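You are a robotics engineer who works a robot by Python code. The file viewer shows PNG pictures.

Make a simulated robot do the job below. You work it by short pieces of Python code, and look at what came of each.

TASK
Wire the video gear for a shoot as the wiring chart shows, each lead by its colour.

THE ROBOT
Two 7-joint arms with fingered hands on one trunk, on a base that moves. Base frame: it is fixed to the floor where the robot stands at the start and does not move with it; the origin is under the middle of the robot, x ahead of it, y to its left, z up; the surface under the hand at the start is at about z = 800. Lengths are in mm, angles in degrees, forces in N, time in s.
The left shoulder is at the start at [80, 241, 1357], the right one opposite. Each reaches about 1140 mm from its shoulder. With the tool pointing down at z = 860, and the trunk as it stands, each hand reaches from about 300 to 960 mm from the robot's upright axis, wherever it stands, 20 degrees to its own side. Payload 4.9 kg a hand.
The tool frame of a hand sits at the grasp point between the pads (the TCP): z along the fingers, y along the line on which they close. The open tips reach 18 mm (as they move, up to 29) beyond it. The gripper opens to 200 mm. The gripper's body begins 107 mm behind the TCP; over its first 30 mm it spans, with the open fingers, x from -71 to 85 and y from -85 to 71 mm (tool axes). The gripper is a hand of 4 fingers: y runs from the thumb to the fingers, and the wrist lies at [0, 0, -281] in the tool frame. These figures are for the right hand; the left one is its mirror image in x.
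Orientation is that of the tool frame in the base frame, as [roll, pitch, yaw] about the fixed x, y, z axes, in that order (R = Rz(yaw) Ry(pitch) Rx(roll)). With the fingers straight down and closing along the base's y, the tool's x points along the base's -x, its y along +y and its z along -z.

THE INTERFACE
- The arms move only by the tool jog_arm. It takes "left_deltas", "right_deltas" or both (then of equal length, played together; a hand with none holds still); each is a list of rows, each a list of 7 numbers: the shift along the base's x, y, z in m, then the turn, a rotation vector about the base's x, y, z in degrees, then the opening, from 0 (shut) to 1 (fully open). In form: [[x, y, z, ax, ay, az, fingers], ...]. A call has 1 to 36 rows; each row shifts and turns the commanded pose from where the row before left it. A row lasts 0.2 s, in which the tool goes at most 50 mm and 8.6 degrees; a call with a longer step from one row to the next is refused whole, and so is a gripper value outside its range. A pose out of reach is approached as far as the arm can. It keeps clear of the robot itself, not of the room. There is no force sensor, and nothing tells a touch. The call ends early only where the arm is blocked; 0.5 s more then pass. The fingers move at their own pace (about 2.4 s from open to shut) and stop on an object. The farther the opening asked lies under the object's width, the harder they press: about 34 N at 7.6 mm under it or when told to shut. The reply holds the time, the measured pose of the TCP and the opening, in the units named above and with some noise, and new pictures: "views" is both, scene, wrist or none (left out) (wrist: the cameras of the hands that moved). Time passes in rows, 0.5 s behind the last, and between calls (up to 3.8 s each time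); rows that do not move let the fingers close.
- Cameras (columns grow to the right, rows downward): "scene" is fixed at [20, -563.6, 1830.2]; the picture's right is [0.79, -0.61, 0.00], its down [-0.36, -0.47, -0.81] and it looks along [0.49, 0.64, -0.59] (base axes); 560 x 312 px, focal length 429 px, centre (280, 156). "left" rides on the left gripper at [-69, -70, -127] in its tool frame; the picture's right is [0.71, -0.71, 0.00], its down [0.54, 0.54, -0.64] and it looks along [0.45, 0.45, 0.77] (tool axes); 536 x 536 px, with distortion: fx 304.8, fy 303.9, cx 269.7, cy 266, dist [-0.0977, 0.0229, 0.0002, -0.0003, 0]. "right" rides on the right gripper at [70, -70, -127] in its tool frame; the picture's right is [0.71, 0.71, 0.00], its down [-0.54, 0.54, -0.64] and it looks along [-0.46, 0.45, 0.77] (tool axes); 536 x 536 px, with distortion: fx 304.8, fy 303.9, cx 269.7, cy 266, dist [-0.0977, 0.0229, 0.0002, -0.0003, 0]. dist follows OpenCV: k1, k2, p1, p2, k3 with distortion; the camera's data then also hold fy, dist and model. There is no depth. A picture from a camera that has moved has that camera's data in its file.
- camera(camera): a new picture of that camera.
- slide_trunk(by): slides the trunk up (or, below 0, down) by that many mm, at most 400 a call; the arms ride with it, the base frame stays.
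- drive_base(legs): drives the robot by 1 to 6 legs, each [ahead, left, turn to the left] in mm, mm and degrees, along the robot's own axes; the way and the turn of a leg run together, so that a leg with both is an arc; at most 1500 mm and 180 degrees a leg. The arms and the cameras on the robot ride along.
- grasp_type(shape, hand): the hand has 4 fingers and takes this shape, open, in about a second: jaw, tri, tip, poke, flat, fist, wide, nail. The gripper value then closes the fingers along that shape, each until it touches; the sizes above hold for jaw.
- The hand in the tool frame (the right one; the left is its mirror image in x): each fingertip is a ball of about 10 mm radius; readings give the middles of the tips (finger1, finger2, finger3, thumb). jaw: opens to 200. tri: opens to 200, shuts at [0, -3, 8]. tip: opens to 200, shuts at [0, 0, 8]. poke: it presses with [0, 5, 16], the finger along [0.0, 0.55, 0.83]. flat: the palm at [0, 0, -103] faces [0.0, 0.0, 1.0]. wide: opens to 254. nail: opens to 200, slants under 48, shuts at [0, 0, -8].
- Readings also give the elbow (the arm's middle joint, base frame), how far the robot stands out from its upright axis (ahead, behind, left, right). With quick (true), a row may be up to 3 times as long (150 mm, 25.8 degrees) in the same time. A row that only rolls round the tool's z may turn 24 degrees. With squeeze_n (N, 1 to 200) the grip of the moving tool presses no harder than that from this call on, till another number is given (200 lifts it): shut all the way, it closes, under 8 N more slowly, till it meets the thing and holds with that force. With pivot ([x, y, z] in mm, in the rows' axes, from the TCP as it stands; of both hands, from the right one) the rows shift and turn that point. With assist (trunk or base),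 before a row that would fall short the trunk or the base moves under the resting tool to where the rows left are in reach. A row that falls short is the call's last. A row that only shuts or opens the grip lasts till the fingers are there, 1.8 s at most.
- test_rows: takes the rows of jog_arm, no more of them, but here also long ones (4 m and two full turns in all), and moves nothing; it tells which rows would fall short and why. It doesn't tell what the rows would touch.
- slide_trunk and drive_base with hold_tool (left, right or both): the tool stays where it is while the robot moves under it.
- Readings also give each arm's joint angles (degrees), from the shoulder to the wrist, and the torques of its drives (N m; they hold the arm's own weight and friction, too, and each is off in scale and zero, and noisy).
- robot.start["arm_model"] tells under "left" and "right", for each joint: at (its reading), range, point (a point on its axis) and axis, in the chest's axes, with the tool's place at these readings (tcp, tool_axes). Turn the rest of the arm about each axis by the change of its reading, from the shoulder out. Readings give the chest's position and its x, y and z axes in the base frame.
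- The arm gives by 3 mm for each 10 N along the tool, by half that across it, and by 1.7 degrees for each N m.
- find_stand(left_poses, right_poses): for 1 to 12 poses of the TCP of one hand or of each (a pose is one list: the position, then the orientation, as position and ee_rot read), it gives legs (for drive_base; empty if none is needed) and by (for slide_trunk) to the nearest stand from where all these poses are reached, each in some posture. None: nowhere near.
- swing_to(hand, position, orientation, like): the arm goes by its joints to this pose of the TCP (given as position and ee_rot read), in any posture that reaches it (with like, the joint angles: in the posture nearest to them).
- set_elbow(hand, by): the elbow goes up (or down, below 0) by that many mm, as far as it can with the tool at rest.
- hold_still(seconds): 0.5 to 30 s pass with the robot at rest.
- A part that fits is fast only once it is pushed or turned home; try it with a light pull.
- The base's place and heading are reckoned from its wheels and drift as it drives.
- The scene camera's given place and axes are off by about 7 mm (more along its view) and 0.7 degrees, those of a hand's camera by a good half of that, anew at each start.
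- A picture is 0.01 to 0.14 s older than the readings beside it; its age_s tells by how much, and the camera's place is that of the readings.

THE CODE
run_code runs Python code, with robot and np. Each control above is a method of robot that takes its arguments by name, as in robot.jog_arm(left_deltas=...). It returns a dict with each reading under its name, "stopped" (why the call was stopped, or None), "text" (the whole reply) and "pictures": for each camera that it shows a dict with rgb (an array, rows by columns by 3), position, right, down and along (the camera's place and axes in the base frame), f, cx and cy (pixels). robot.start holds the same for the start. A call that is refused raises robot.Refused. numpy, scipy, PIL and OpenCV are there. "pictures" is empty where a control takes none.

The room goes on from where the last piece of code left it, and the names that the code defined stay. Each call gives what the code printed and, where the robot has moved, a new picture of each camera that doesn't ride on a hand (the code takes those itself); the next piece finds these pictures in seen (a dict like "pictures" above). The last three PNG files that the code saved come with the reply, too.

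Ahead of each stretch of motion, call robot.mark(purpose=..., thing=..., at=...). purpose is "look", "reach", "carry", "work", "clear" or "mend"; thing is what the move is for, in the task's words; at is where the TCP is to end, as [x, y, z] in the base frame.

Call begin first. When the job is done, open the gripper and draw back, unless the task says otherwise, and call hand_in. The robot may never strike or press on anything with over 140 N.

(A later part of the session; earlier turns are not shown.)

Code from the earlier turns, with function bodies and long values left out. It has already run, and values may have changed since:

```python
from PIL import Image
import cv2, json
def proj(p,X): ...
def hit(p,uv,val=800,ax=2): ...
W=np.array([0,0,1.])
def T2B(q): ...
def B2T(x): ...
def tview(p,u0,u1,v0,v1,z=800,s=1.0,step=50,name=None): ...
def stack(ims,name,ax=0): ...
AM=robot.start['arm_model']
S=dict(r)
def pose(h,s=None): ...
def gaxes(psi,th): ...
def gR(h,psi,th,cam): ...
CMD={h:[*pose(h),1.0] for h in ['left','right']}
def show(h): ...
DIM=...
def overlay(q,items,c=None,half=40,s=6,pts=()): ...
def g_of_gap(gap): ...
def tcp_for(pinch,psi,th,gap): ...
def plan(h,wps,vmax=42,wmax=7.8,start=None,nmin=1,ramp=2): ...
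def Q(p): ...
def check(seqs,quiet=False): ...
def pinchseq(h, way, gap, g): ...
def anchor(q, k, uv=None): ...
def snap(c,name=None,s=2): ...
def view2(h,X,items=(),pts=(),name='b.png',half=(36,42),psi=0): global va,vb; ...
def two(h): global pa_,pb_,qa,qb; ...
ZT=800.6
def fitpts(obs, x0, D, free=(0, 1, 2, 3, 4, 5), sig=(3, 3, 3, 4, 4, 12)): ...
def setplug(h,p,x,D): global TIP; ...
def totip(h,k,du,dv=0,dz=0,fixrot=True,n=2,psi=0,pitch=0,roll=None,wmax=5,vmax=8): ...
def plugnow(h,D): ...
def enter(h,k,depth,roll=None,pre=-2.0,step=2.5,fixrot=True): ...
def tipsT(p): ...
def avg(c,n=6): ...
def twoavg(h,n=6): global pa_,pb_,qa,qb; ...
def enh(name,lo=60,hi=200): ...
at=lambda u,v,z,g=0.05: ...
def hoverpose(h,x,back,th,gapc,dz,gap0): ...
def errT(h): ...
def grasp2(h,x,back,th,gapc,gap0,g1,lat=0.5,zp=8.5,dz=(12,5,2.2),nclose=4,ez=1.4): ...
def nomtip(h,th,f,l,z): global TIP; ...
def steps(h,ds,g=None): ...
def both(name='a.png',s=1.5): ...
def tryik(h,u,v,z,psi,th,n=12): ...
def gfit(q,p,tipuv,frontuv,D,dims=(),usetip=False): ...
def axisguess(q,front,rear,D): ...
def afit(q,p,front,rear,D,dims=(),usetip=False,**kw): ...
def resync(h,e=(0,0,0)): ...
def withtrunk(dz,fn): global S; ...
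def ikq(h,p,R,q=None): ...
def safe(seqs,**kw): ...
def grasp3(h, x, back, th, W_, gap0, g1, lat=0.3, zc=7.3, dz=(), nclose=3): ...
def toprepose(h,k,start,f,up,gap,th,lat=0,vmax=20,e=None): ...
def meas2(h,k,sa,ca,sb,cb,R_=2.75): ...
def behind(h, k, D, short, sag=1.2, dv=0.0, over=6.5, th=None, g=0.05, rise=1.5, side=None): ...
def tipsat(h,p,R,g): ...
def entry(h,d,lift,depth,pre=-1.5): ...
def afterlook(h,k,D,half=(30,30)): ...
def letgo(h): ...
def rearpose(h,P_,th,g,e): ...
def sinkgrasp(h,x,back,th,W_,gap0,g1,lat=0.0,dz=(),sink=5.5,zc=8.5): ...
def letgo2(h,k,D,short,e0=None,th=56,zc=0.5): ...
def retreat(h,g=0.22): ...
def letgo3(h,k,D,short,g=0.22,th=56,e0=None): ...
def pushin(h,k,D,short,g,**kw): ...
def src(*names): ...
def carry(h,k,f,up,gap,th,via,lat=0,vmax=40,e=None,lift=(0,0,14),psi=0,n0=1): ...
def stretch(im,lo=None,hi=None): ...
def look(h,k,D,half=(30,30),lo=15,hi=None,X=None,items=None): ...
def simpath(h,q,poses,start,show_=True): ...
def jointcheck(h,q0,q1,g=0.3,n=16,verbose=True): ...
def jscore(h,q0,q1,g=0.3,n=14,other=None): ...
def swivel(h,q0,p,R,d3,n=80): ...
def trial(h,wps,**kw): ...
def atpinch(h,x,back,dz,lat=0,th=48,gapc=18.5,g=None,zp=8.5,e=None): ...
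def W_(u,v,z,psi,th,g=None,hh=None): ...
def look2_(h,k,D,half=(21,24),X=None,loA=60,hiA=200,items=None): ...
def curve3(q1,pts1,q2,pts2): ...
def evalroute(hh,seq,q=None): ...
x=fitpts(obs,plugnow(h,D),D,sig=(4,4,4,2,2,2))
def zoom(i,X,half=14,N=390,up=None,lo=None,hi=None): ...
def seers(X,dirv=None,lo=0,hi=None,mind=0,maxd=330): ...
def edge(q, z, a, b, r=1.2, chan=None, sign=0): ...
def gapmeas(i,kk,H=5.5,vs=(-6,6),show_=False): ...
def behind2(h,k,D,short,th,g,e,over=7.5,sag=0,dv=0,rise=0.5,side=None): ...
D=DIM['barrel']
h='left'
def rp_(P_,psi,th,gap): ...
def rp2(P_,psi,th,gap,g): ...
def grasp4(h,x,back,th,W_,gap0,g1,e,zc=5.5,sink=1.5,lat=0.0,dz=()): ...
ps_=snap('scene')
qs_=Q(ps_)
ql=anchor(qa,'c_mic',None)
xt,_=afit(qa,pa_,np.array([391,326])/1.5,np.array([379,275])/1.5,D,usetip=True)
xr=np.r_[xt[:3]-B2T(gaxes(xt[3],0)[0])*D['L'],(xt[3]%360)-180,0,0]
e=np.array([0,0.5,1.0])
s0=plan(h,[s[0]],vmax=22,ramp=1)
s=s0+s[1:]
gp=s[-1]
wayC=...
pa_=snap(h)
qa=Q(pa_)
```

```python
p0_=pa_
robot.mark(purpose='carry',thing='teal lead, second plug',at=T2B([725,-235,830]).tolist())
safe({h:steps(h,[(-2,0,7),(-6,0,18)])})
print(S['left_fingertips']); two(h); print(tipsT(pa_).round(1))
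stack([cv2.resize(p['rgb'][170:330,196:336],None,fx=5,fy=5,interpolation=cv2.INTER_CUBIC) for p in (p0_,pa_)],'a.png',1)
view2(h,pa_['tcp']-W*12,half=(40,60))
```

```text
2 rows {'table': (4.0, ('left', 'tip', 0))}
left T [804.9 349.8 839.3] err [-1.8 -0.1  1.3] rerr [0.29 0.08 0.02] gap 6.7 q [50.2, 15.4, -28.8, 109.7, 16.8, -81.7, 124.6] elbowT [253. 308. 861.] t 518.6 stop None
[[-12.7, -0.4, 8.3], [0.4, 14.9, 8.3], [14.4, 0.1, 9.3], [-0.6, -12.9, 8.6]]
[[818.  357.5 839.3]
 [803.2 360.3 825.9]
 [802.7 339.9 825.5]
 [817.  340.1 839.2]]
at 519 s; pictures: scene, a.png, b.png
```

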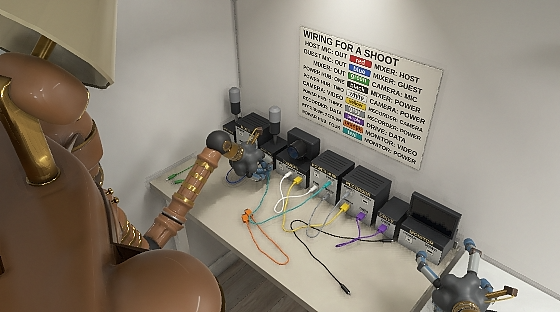

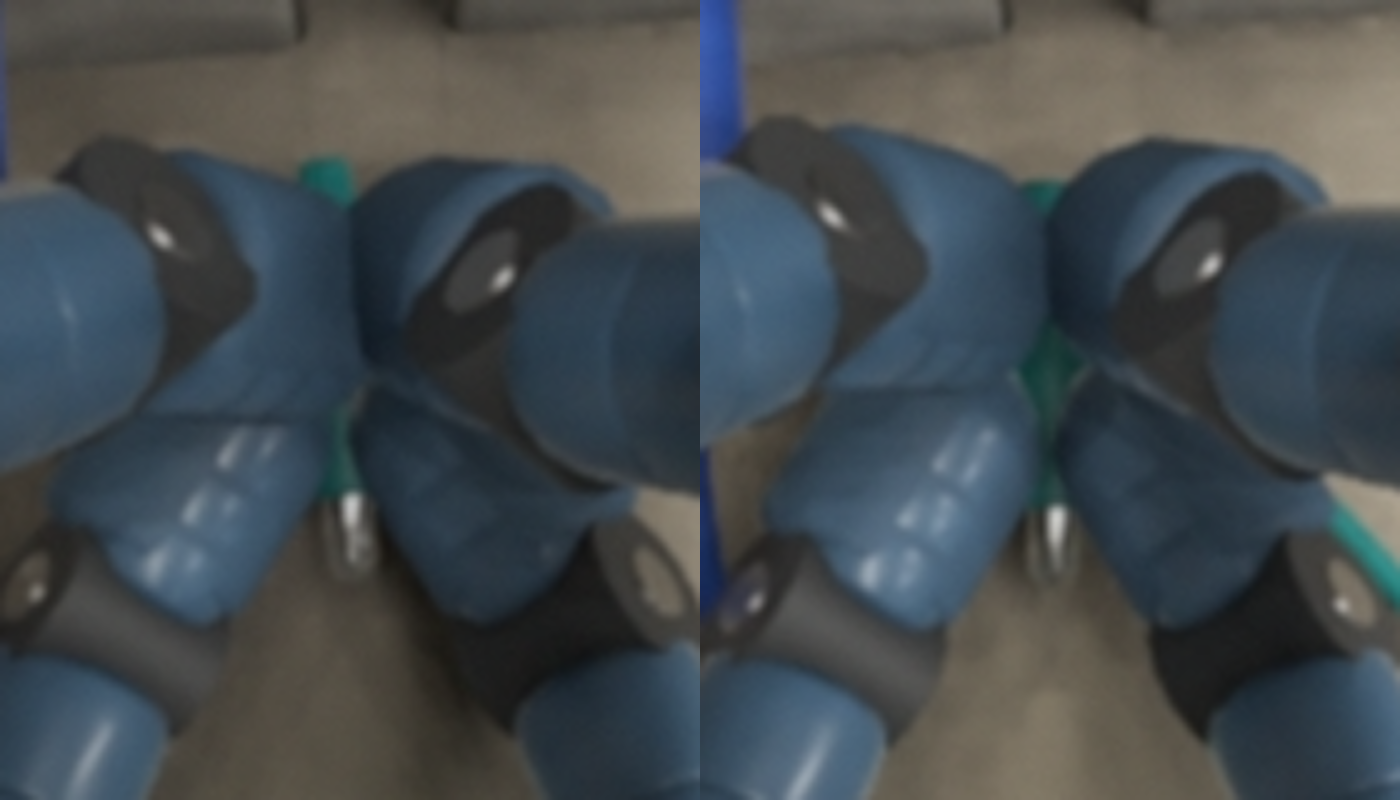

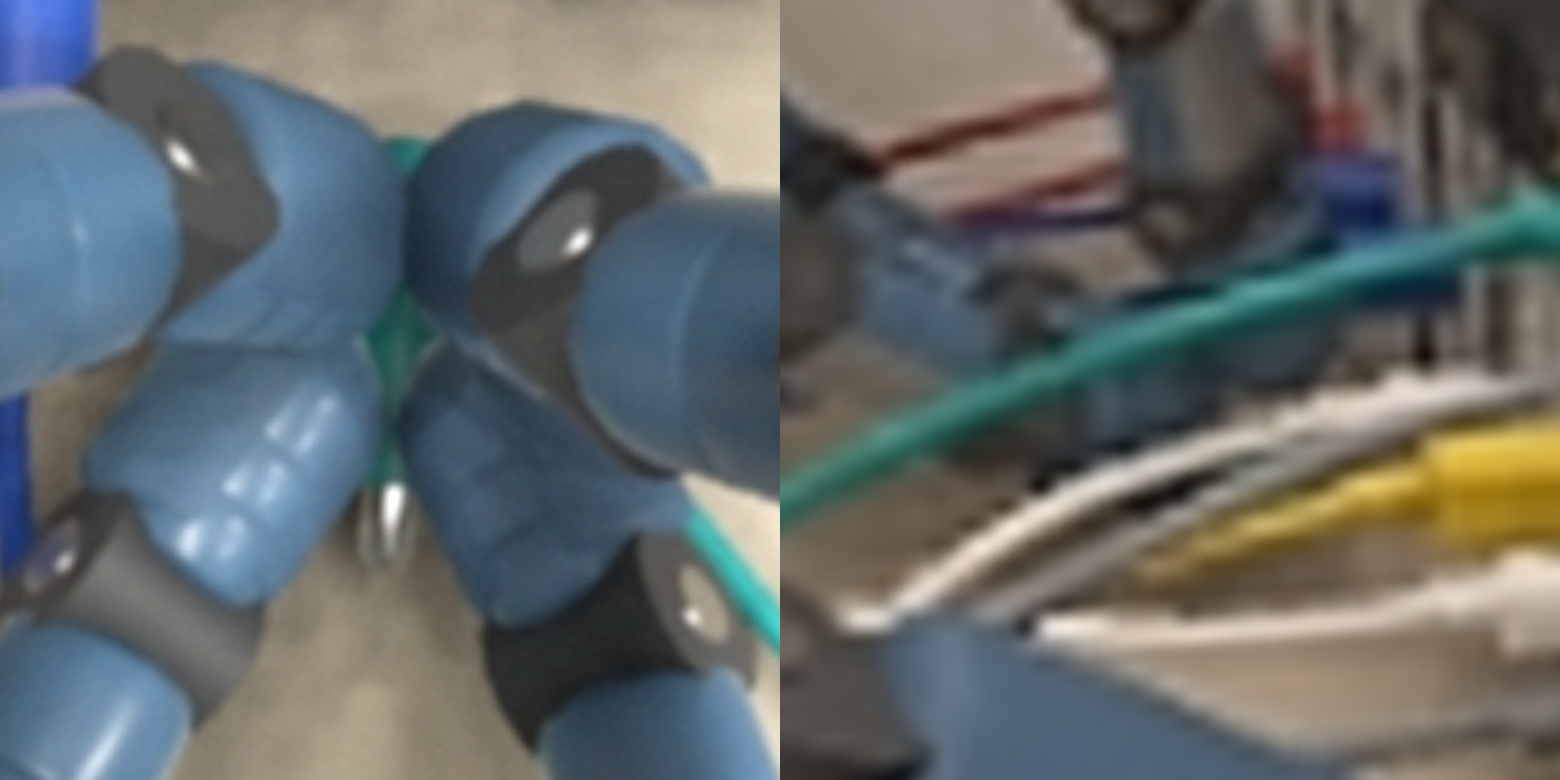

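```python
two('left'); both()
sc=snap('scene'); qs_=Q(sc)
tview(qs_,480,900,-350,660,805,1.2,50,'b.png')
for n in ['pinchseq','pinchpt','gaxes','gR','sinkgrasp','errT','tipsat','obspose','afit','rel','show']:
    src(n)
print(DIM)
```

```text
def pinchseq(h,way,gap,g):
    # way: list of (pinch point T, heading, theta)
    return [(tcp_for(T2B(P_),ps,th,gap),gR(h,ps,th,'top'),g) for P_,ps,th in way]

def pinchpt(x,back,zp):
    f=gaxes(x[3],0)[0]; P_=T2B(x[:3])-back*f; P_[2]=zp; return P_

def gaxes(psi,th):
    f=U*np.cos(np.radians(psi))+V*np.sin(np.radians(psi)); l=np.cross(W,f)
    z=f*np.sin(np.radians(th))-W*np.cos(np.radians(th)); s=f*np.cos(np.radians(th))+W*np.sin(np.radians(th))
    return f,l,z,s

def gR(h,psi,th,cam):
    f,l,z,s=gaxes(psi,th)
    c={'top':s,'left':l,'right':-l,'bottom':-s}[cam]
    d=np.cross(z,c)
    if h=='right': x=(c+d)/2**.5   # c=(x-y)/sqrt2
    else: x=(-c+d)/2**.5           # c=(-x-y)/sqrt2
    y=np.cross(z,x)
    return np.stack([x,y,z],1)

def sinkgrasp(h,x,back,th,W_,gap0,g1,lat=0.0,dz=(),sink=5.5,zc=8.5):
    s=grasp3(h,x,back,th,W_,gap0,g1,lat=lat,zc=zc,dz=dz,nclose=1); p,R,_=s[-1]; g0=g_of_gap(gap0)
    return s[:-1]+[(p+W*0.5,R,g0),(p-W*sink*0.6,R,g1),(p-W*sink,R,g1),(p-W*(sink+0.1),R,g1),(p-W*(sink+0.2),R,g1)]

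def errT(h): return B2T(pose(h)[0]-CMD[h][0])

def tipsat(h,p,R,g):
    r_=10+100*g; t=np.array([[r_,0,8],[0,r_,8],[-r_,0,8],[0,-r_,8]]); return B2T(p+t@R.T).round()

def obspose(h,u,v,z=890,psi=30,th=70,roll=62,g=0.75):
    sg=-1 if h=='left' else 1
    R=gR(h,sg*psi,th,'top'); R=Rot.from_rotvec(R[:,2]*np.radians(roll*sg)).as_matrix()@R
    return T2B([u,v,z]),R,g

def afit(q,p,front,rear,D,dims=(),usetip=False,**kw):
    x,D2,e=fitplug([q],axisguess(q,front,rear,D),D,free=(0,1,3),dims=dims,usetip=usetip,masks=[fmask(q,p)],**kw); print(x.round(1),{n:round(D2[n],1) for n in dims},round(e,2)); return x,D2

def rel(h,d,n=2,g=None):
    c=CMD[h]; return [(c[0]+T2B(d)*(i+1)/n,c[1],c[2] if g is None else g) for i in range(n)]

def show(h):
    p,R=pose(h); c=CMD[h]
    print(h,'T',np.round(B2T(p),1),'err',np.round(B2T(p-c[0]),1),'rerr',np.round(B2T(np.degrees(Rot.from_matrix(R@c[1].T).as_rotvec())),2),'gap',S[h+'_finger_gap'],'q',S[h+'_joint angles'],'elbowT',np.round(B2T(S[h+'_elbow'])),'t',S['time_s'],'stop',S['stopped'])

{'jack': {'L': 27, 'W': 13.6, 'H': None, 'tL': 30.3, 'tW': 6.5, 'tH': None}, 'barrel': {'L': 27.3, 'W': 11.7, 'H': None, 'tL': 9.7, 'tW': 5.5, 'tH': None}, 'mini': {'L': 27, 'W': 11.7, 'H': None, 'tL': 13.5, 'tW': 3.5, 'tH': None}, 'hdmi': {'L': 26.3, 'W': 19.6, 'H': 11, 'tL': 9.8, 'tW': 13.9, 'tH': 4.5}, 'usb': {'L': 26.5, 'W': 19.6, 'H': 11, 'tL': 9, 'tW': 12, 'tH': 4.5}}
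at 519 s; pictures: a.png, b.png
```

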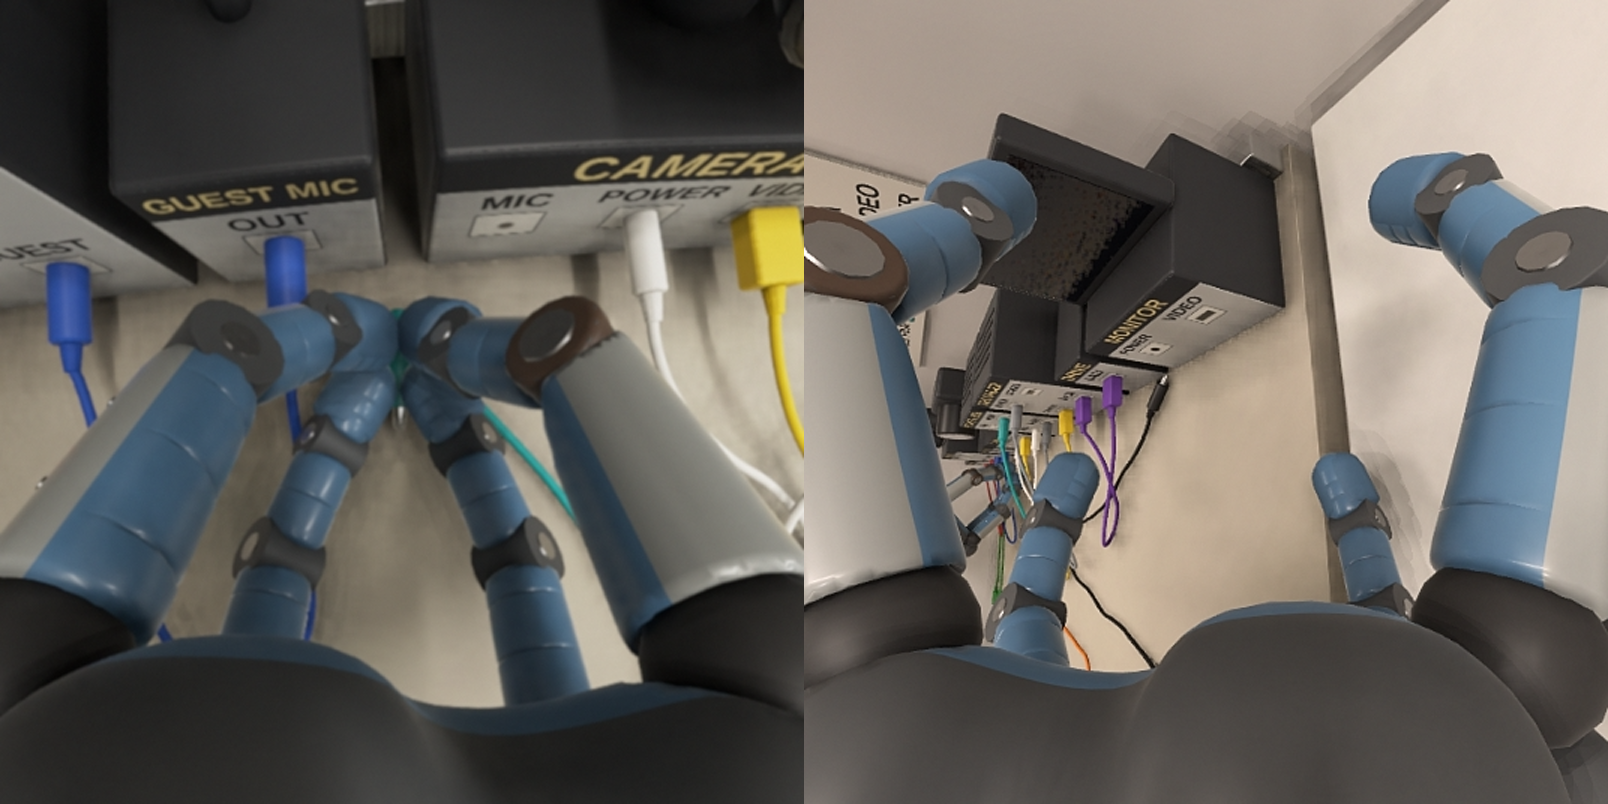

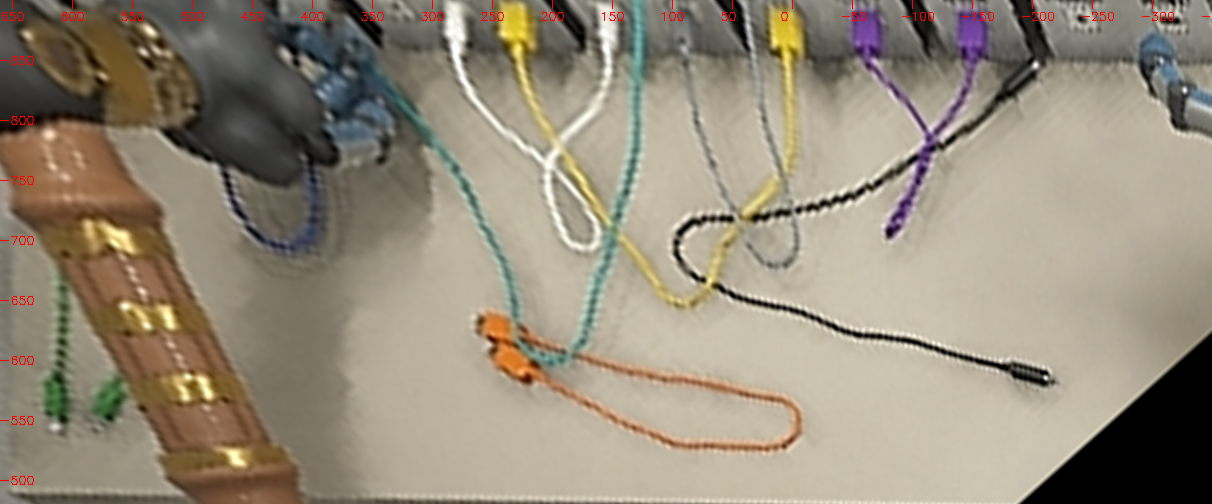

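```python
show('left'); print(tipsT(pa_) if False else S['left_fingertips'] if 'left_fingertips' in S else [k for k in S if k.startswith('left')])
im=cv2.resize(pa_['rgb'][170:360,190:400],None,fx=5,fy=5,interpolation=cv2.INTER_CUBIC); Image.fromarray(im).save('a.png')
for px in [(267,279),(266,272),(265,245),(265,210),(322,270),(385,345)]:
    print(px,B2T(hit(qa,px,ZT+5.8)).round(1) if True else 0)
print(x if 'x' in globals() else None)
im=cv2.resize(sc['rgb'][60:160,130:260],None,fx=8,fy=8,interpolation=cv2.INTER_CUBIC); Image.fromarray(im).save('b.png')
print(proj(qs_,T2B([815,350,806])))
```

```text
left T [804.9 349.8 839.3] err [-1.8 -0.1  1.3] rerr [0.29 0.08 0.02] gap 6.7 q [50.2, 15.4, -28.8, 109.7, 16.8, -81.7, 124.6] elbowT [253. 308. 861.] t 518.6 stop None
[[-12.7, -0.4, 8.3], [0.4, 14.9, 8.3], [14.4, 0.1, 9.3], [-0.6, -12.9, 8.6]]
(267, 279) [790.5 349.9 806.4]
(266, 272) [794.8 350.2 806.4]
(265, 245) [811.5 349.5 806.4]
(265, 210) [833.3 347.7 806.4]
(322, 270) [793.3 315.8 806.4]
(385, 345) [743.5 280.2 806.4]
[843.28099231 -61.64624413 840.19554663  -0.34709601   0.17747893  -0.06949937]
[263.55112921 174.2031667 ]
at 519 s; pictures: a.png, b.png
```

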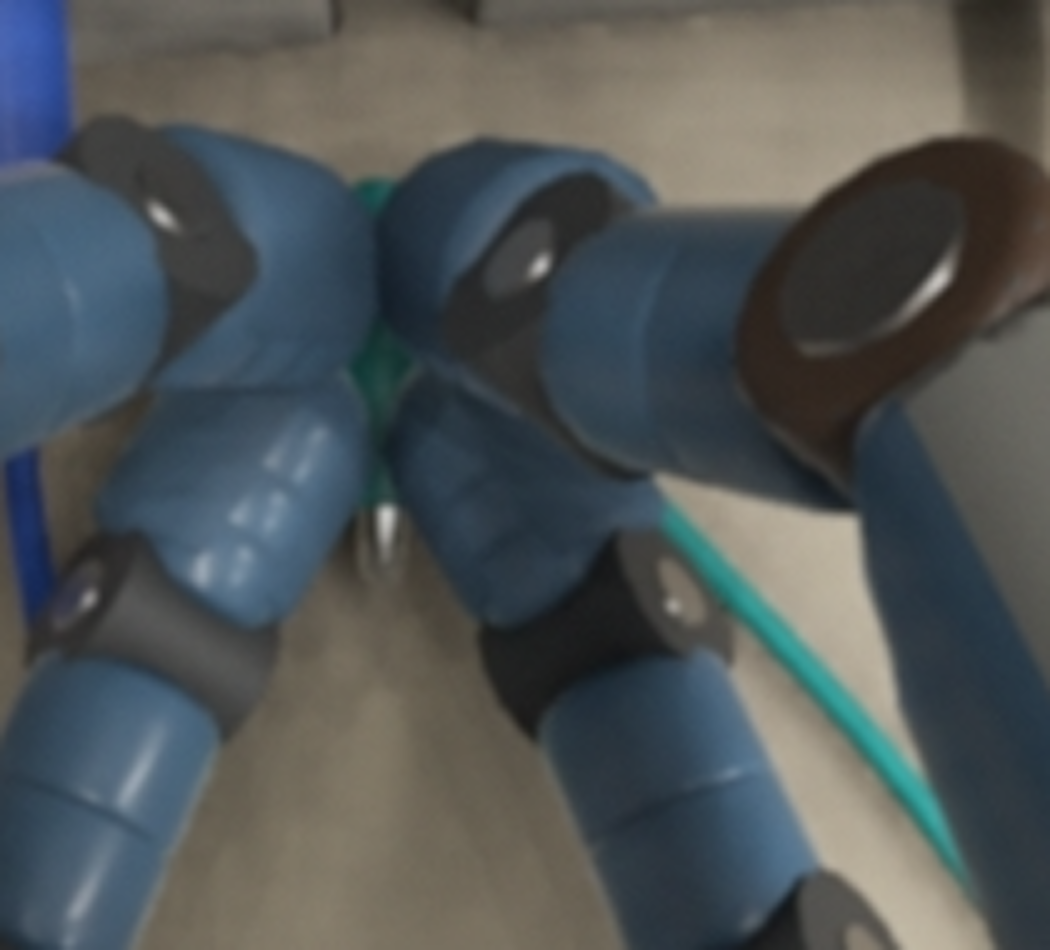

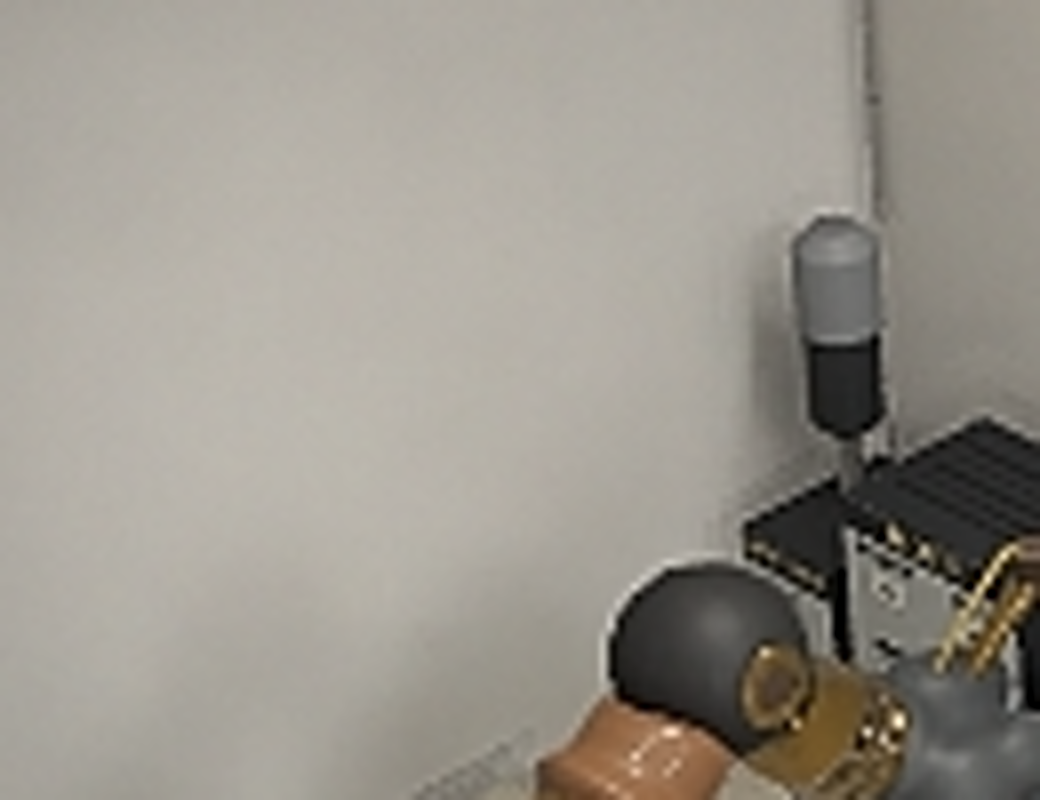

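```python
h='left'
g1=0.06; Wd=11.7
def dragway(P0,P1,ps0,ps1,th0,th1,n):
    out=[]
    for i in range(1,n+1):
        a=i/n; b=a*a*(3-2*a)*0.5+a*0.5
        out.append((np.array(P0)*(1-b)+np.array(P1)*b,ps0+(ps1-ps0)*b,th0+(th1-th0)*b))
    return out
e=errT(h); print(e)
P0=np.array([806,350,ZT+8.3]); P1=np.array([755,322,ZT+8.3])
for ps1,th1 in[(-115,28),(-115,36),(-125,30),(-105,28)]:
    seq=pinchseq(h,[(P0,-2,30)]+dragway(P0,P1,-2,ps1,30,th1,18),Wd,g1)
    r=evalroute(h,seq); print(ps1,th1,r[:3],r[3][0].round(),r[3][-1].round()); check({h:seq})
# right hand reach
for P_,ps in[((755,322),65),((755,322),55),((750,315),75)]:
    p=tcp_for(T2B([P_[0],P_[1],ZT+7.3]),ps,42,11.7); R=gR('right',ps,42,'top')
    seq=plan('right',[W_(700,-150,980,0,50,hh='right'),W_(720,150,950,40,42,hh='right'),(p,R,0.2)])
    r=evalroute('right',seq); print(ps,r[:3],r[3][-1].round())
```

```text
[-1.81499839 -0.0977513   1.34912129]
-115 28 (np.float64(0.3), 518, 0) [ 46.  24. -30. 101.  15. -91. 132.] [  50.   46.  -43.   71.   59. -115.   32.]
check 19 rows ikerr 0.3 {'wall': (164.7, ('left', 'wrist', 12)), 'back': (139.4, ('left', 'cam', 0)), 'table': (0.4, ('left', 'tip', 15)), 'dev': (7.0, ('left', 'guest', 'pip', 5)), 'arms': (518.1, ('upper', 'upper', 0))} {'left': [50.0, 46.0, -43.0, 71.0, 59.0, -115.0, 32.0]}
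-115 36 (np.float64(0.0), 518, 1) [ 46.  24. -30. 101.  15. -91. 132.] [  49.   49.  -43.   62.   66. -114.   29.]
check 19 rows ikerr 0.0 {'wall': (138.4, ('left', 'wrist', 13)), 'back': (125.6, ('left', 'wrist', 18)), 'table': (0.6, ('left', 'tip', 2)), 'dev': (9.3, ('left', 'guest', 'pip', 5)), 'arms': (518.1, ('upper', 'upper', 0))} {'left': [49.0, 49.0, -43.0, 62.0, 66.0, -114.0, 29.0]}
-125 30 (np.float64(0.0), 518, 0) [ 46.  24. -30. 101.  15. -91. 132.] [  50.   51.  -49.   64.   65. -115.   23.]
check 19 rows ikerr 0.0 {'wall': (156.9, ('left', 'wrist', 11)), 'back': (117.0, ('left', 'wrist', 18)), 'table': (0.6, ('left', 'tip', 18)), 'dev': (6.5, ('left', 'guest', 'pip', 5)), 'arms': (518.1, ('upper', 'upper', 0))} {'left': [50.0, 51.0, -49.0, 64.0, 65.0, -115.0, 23.0]}
-105 28 (np.float64(0.2), 518, 2) [ 46.  24. -30. 101.  15. -91. 132.] [  51.   43.  -41.   75.   57. -113.   41.]
check 19 rows ikerr 0.2 {'wall': (167.2, ('left', 'wrist', 13)), 'back': (139.4, ('left', 'cam', 0)), 'table': (0.4, ('left', 'tip', 15)), 'dev': (8.1, ('left', 'guest', 'pip', 5)), 'arms': (518.1, ('upper', 'upper', 0))} {'left': [51.0, 43.0, -41.0, 75.0, 57.0, -113.0, 41.0]}
65 (np.float64(20.3), -19, 0) [ -27.   94. -147.   55.   -4.   11.  -95.]
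55 (np.float64(9.1), -23, 0) [ -28.   96. -147.   62.   80.   -6. -170.]
75 (np.float64(0.1), -18, 0) [ -25.   91. -143.   51.    2.   21. -112.]
at 519 s; pictures: none, as the robot has not moved
```

```python
show('right'); print(np.array(AM['right']['range']).T, np.array(AM['left']['range']).T)
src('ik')
for P1_,ps1,th1 in[((755,322),-110,42),((755,322),-115,48),((750,300),-115,40),((740,300),-115,40),((755,322),-100,42)]:
    seq=pinchseq(h,[(P0,-2,36)]+dragway(P0,np.r_[P1_,ZT+8.3],-2,ps1,36,th1,18),Wd,g1)
    r=evalroute(h,seq); print(P1_,ps1,th1,r[:3],r[3][0].round(),r[3][-1].round()); b=check({h:seq},quiet=True); print(b['table'],b['dev'])
```

```text
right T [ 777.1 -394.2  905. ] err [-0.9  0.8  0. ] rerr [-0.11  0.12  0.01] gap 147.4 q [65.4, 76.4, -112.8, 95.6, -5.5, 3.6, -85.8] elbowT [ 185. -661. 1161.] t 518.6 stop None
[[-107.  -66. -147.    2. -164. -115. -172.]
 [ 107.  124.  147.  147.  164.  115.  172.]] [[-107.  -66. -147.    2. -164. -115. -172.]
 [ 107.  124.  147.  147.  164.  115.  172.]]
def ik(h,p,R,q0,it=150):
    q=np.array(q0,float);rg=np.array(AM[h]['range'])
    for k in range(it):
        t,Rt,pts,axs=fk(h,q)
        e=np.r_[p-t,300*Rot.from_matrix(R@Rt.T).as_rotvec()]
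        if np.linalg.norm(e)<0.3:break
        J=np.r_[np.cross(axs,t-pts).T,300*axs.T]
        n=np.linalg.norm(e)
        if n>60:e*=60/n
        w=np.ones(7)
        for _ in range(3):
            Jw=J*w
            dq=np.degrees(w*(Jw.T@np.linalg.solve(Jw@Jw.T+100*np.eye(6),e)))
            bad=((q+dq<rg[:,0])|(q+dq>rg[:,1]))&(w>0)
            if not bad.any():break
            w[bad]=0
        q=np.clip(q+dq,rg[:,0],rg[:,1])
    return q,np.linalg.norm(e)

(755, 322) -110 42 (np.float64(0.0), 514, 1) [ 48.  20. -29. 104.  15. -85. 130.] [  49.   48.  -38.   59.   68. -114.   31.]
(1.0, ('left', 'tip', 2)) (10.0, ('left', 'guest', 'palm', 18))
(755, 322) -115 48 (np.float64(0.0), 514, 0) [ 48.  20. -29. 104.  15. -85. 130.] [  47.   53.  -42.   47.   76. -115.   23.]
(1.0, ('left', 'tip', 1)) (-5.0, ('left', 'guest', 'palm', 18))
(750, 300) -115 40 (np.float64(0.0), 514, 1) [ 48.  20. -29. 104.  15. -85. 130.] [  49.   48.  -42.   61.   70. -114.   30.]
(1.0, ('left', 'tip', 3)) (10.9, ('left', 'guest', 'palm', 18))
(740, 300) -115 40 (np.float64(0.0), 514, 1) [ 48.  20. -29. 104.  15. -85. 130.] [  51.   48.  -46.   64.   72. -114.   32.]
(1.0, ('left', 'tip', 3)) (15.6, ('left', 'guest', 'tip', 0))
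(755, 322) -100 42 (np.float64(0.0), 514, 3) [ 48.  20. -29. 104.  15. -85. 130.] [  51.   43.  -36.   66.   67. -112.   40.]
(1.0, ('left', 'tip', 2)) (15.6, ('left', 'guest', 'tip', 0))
at 519 s; pictures: none, as the robot has not moved
```

```python
h='left'
P0=np.array([805,350,ZT+8.3]); e=np.array([-0.5,-0.1,1.2])
g0=g_of_gap(17)
s=pinchseq(h,[(P0-e+[0,0,14],-3.5,40),(P0-e+[0,0,8],-2,37),(P0-e+[0,0,3],-1,35),(P0-e+[0,0,0.6],-1,35),(P0-e,-1,35)],Wd,g0)
s+=pinchseq(h,[(P0-e,-1,35)]*3,Wd,0.06)
robot.mark(purpose='mend',thing='teal plug for the monitor POWER socket',at=[float(a) for a in s[-1][0]])
r=safe({h:s},squeeze_n=8); show(h); print(S['left_fingertips'] if 'left_fingertips' in S else '')
two('left')
im=cv2.resize(pa_['rgb'][170:360,170:400],None,fx=4,fy=4,interpolation=cv2.INTER_CUBIC); Image.fromarray(im).save('a.png')
print([k for k in S if k.startswith('left')])
```

```text
8 rows {'table': (-4.4, ('left', 'tip', 4))}
left T [812.3 348.3 825.4] err [-1.6 -1.6  2.1] rerr [ 0.37 -0.14 -0.22] gap 11.0 q [47.3, 19.5, -29.1, 105.5, 13.8, -87.0, 130.7] elbowT [277. 318. 872.] t 521.9 stop None
left T [812.3 348.3 825.4] err [-1.6 -1.6  2.1] rerr [ 0.37 -0.14 -0.22] gap 11.0 q [47.3, 19.5, -29.1, 105.5, 13.8, -87.0, 130.7] elbowT [277. 318. 872.] t 521.9 stop None
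[[-14.1, -0.8, 7.9], [-1.2, 15.8, 8.8], [17.6, -0.9, 9.4], [0.6, -14.7, 7.8]]
['left_position', 'left_ee_rot', 'left_finger_gap', 'left_shape', 'left_fingertips', 'left_joint angles', 'left_joint torques', 'left_elbow', "left joints allow a turn about the tool's z of"]
at 522 s; pictures: scene, a.png
```

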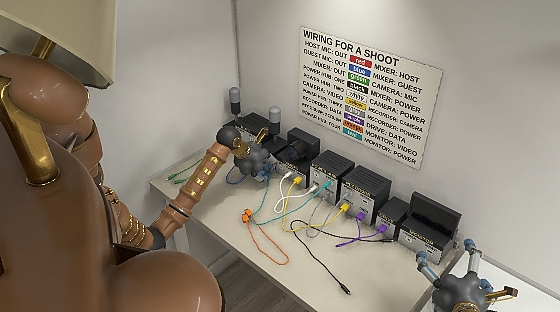

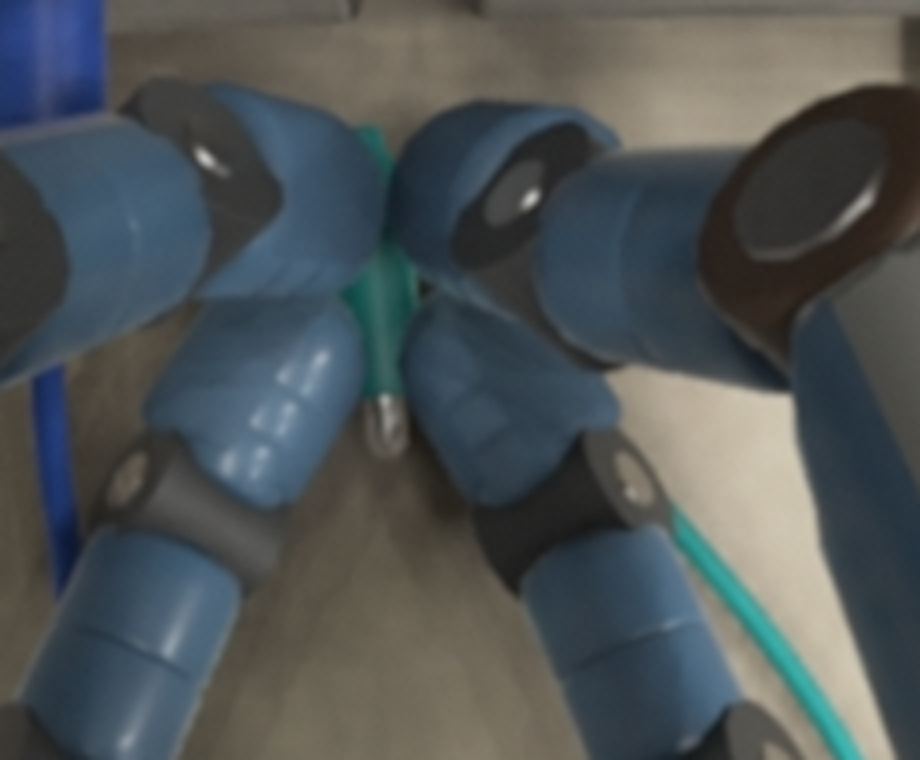

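```python
e=np.array([-0.8,-0.6,3.6])
s=pinchseq(h,[(P0-e,-1,35)]*2,Wd,0.055)
r=safe({h:s},squeeze_n=8); show(h); print(S['left_fingertips'])
p,R=pose(h); print(B2T(p+np.array(S['left_fingertips'])@R.T).round(1))
two('left')
im=cv2.resize(pa_['rgb'][170:360,170:400],None,fx=4,fy=4,interpolation=cv2.INTER_CUBIC); Image.fromarray(im).save('a.png')
```

```text
2 rows {'table': (-2.5, ('left', 'tip', 0))}
left T [812.4 348.2 824.9] err [-1.8 -2.3  4. ] rerr [ 0.52 -0.27 -0.02] gap 11.8 q [47.3, 19.4, -29.2, 105.4, 13.5, -86.7, 130.6] elbowT [277. 319. 873.] t 522.6 stop None
left T [812.4 348.2 824.9] err [-1.8 -2.3  4. ] rerr [ 0.52 -0.27 -0.02] gap 11.8 q [47.3, 19.4, -29.2, 105.4, 13.5, -86.7, 130.6] elbowT [277. 319. 873.] t 522.6 stop None
[[-14.6, -0.6, 8.3], [-1.2, 15.8, 8.8], [15.8, -0.4, 8.7], [0.6, -14.7, 7.8]]
[[826.2 357.9 824.4]
 [809.3 360.4 811.9]
 [808.4 336.9 811.4]
 [824.9 337.2 824.2]]
at 523 s; pictures: scene, a.png
```

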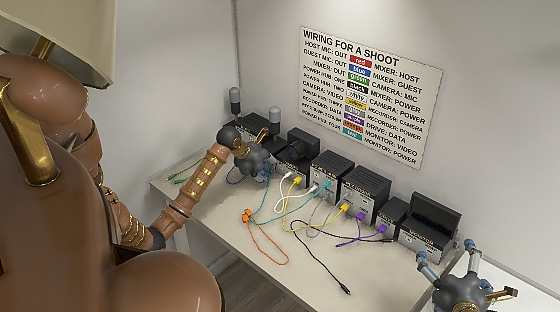

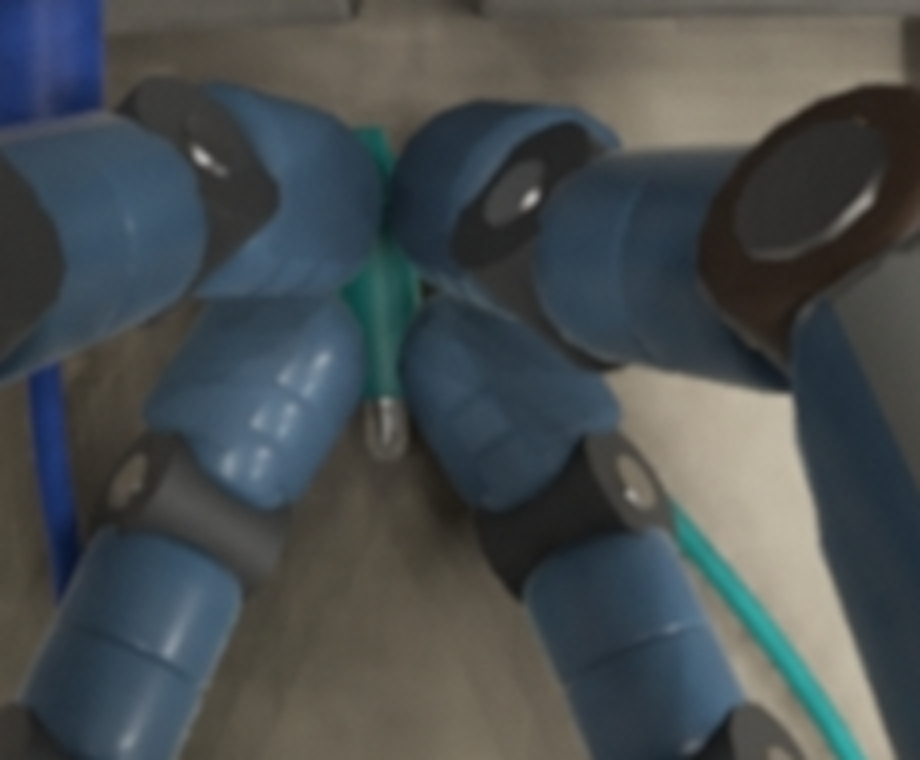

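```python
Wd=3.5
f_,l_,z_,s_=gaxes(-1,35)
Pc=B2T(CMD[h][0]+8*z_-(Wd/2+10)*s_); print(Pc)
Pc[2]+=0.5
P1=np.array([748,312,Pc[2]])
way=[]
n=18
for i in range(1,n+1):
    a=i/n; b=a*a*(3-2*a)*0.5+a*0.5
    c=np.clip((a-0.08)/0.92,0,1); c=c*c*(3-2*c)*0.3+c*0.7
    way.append((Pc*(1-b)+P1*b,-1+(-108+1)*c,35))
dragS=pinchseq(h,way,Wd,0.055)
robot.mark(purpose='carry',thing='teal plug, slid round for the right hand',at=[float(a) for a in dragS[-1][0]])
r=safe({h:dragS[:8]},squeeze_n=8); show(h)
p,R=pose(h); print(B2T(p+np.array(S['left_fingertips'])@R.T).round(1))
two('left')
im=cv2.resize(pa_['rgb'][120:400,130:440],None,fx=3,fy=3,interpolation=cv2.INTER_CUBIC); Image.fromarray(im).save('a.png')
```

```text
[809.15801186 350.54138568 807.65166339]
8 rows {'table': (-2.0, ('left', 'tip', 0))}
left T [785.5 331.6 825.7] err [-1.1  1.1  4.3] rerr [ 0.19 -0.35  0.27] gap 11.8 q [54.2, 24.2, -29.6, 98.8, 40.3, -94.9, 91.2] elbowT [290. 360. 888.] t 524.7 stop None
left T [785.5 331.6 825.7] err [-1.1  1.1  4.3] rerr [ 0.19 -0.35  0.27] gap 11.8 q [54.2, 24.2, -29.6, 98.8, 40.3, -94.9, 91.2] elbowT [290. 360. 888.] t 524.7 stop None
[[803.7 331.2 825.5]
 [791.  342.9 812.6]
 [775.6 325.7 813.3]
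 [787.8 315.2 825. ]]
at 525 s; pictures: scene, a.png
```

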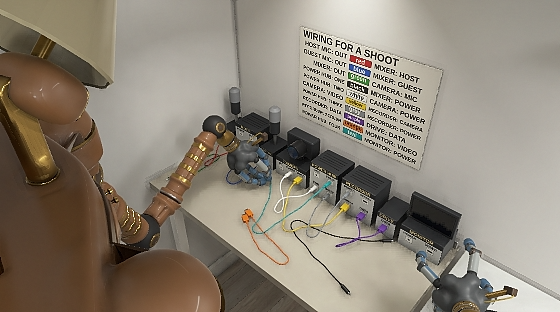

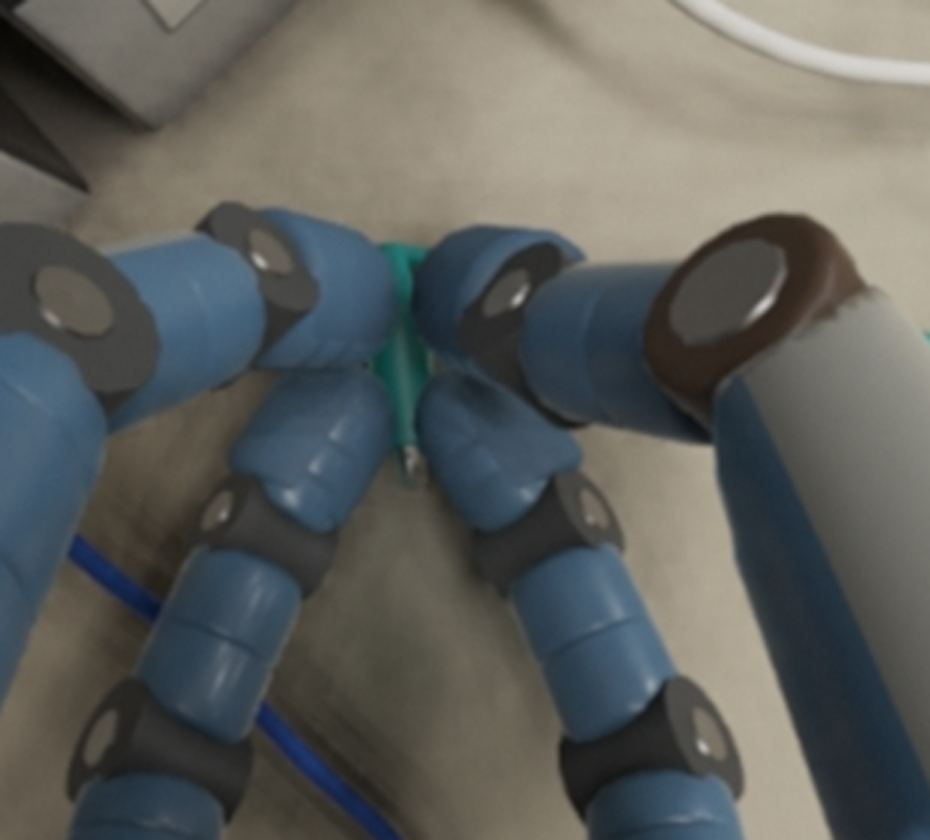

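```python
r=safe({h:dragS[8:]},squeeze_n=8); show(h)
p,R=pose(h); print(B2T(p+np.array(S['left_fingertips'])@R.T).round(1))
two('left')
im=cv2.resize(pa_['rgb'][60:460,70:470],None,fx=2.5,fy=2.5,interpolation=cv2.INTER_CUBIC); Image.fromarray(im).save('a.png')
```

```text
10 rows {'table': (-2.0, ('left', 'tip', 0))}
left T [747.4 309.5 826.7] err [0.9 2.3 5.3] rerr [ 0.01 -0.15  0.28] gap 12.1 q [57.1, 48.0, -52.1, 71.5, 72.7, -108.7, 39.9] elbowT [ 381.  458. 1000.] t 527.2 stop None
left T [747.4 309.5 826.7] err [0.9 2.3 5.3] rerr [ 0.01 -0.15  0.28] gap 12.1 q [57.1, 48.0, -52.1, 71.5, 72.7, -108.7, 39.9] elbowT [ 381.  458. 1000.] t 527.2 stop None
[[754.4 292.7 826.4]
 [760.4 310.7 813.4]
 [739.2 317.8 813.4]
 [733.2 300.8 826. ]]
at 527 s; pictures: scene, a.png
```

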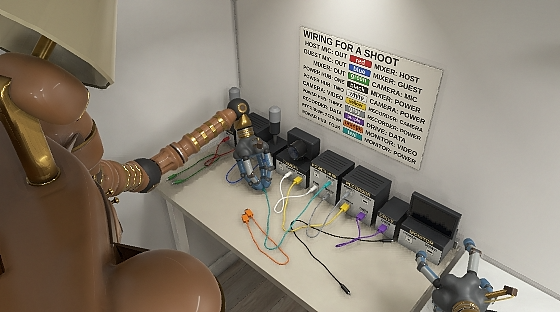

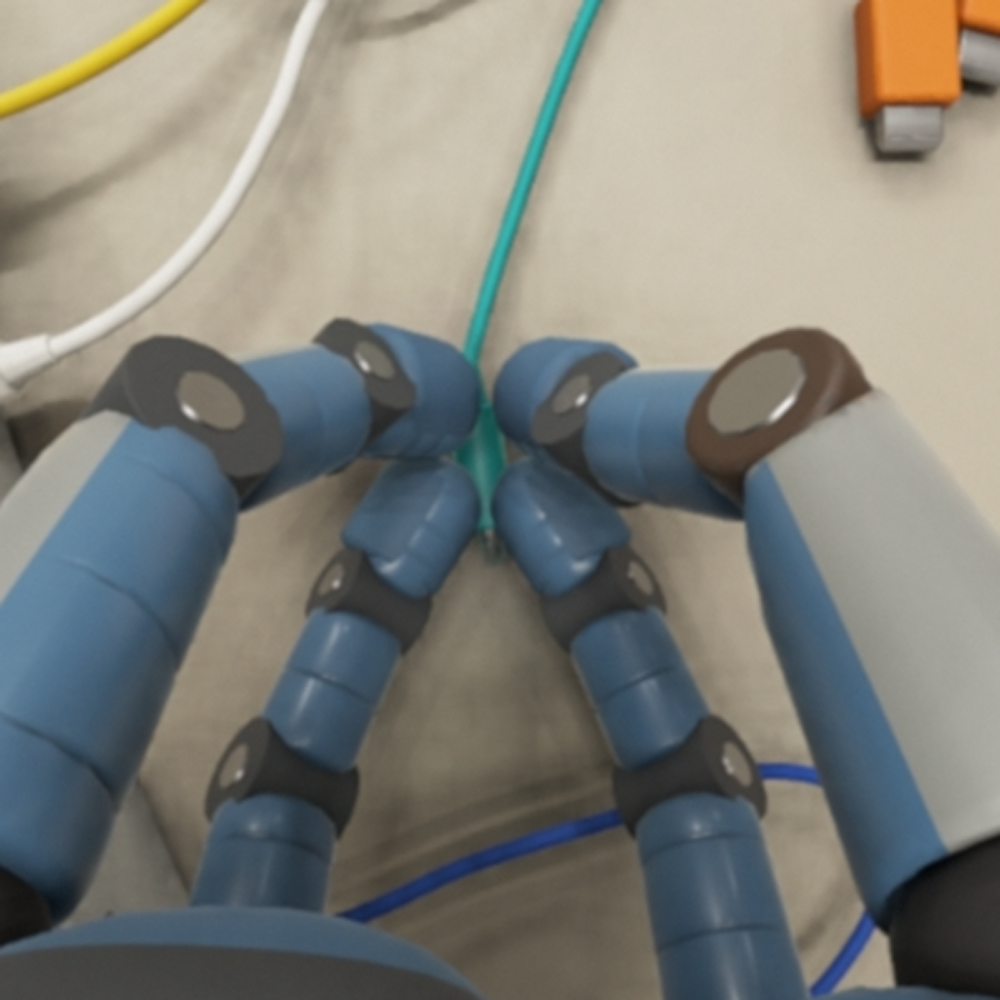

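```python
c=CMD[h]
s=[(c[0]+W*3.5,c[1],0.055),(c[0]+W*6,c[1],0.2),(c[0]+W*14,c[1],0.3),(c[0]+W*30,c[1],0.4)]
robot.mark(purpose='clear',thing='teal plug',at=[float(a) for a in s[-1][0]])
r=safe({h:s},squeeze_n=8); show(h)
two('left')
im=cv2.resize(pa_['rgb'][60:460,70:470],None,fx=2.5,fy=2.5,interpolation=cv2.INTER_CUBIC); Image.fromarray(im).save('a.png')
sc=snap('scene'); qs_=Q(sc)
tview(qs_,480,900,-350,660,805,1.2,50,'b.png')
```

```text
4 rows {'table': (-1.9, ('left', 'tip', 1))}
left T [746.5 307.  852.7] err [ 0.  -0.2  1.3] rerr [-0.01  0.06  0.1 ] gap 65.1 q [61.0, 53.4, -61.3, 73.9, 81.9, -105.0, 43.9] elbowT [ 379.  491. 1030.] t 528.5 stop None
left T [746.5 307.  852.7] err [ 0.  -0.2  1.3] rerr [-0.01  0.06  0.1 ] gap 65.1 q [61.0, 53.4, -61.3, 73.9, 81.9, -105.0, 43.9] elbowT [ 379.  491. 1030.] t 528.5 stop None
at 529 s; pictures: scene, a.png, b.png
```

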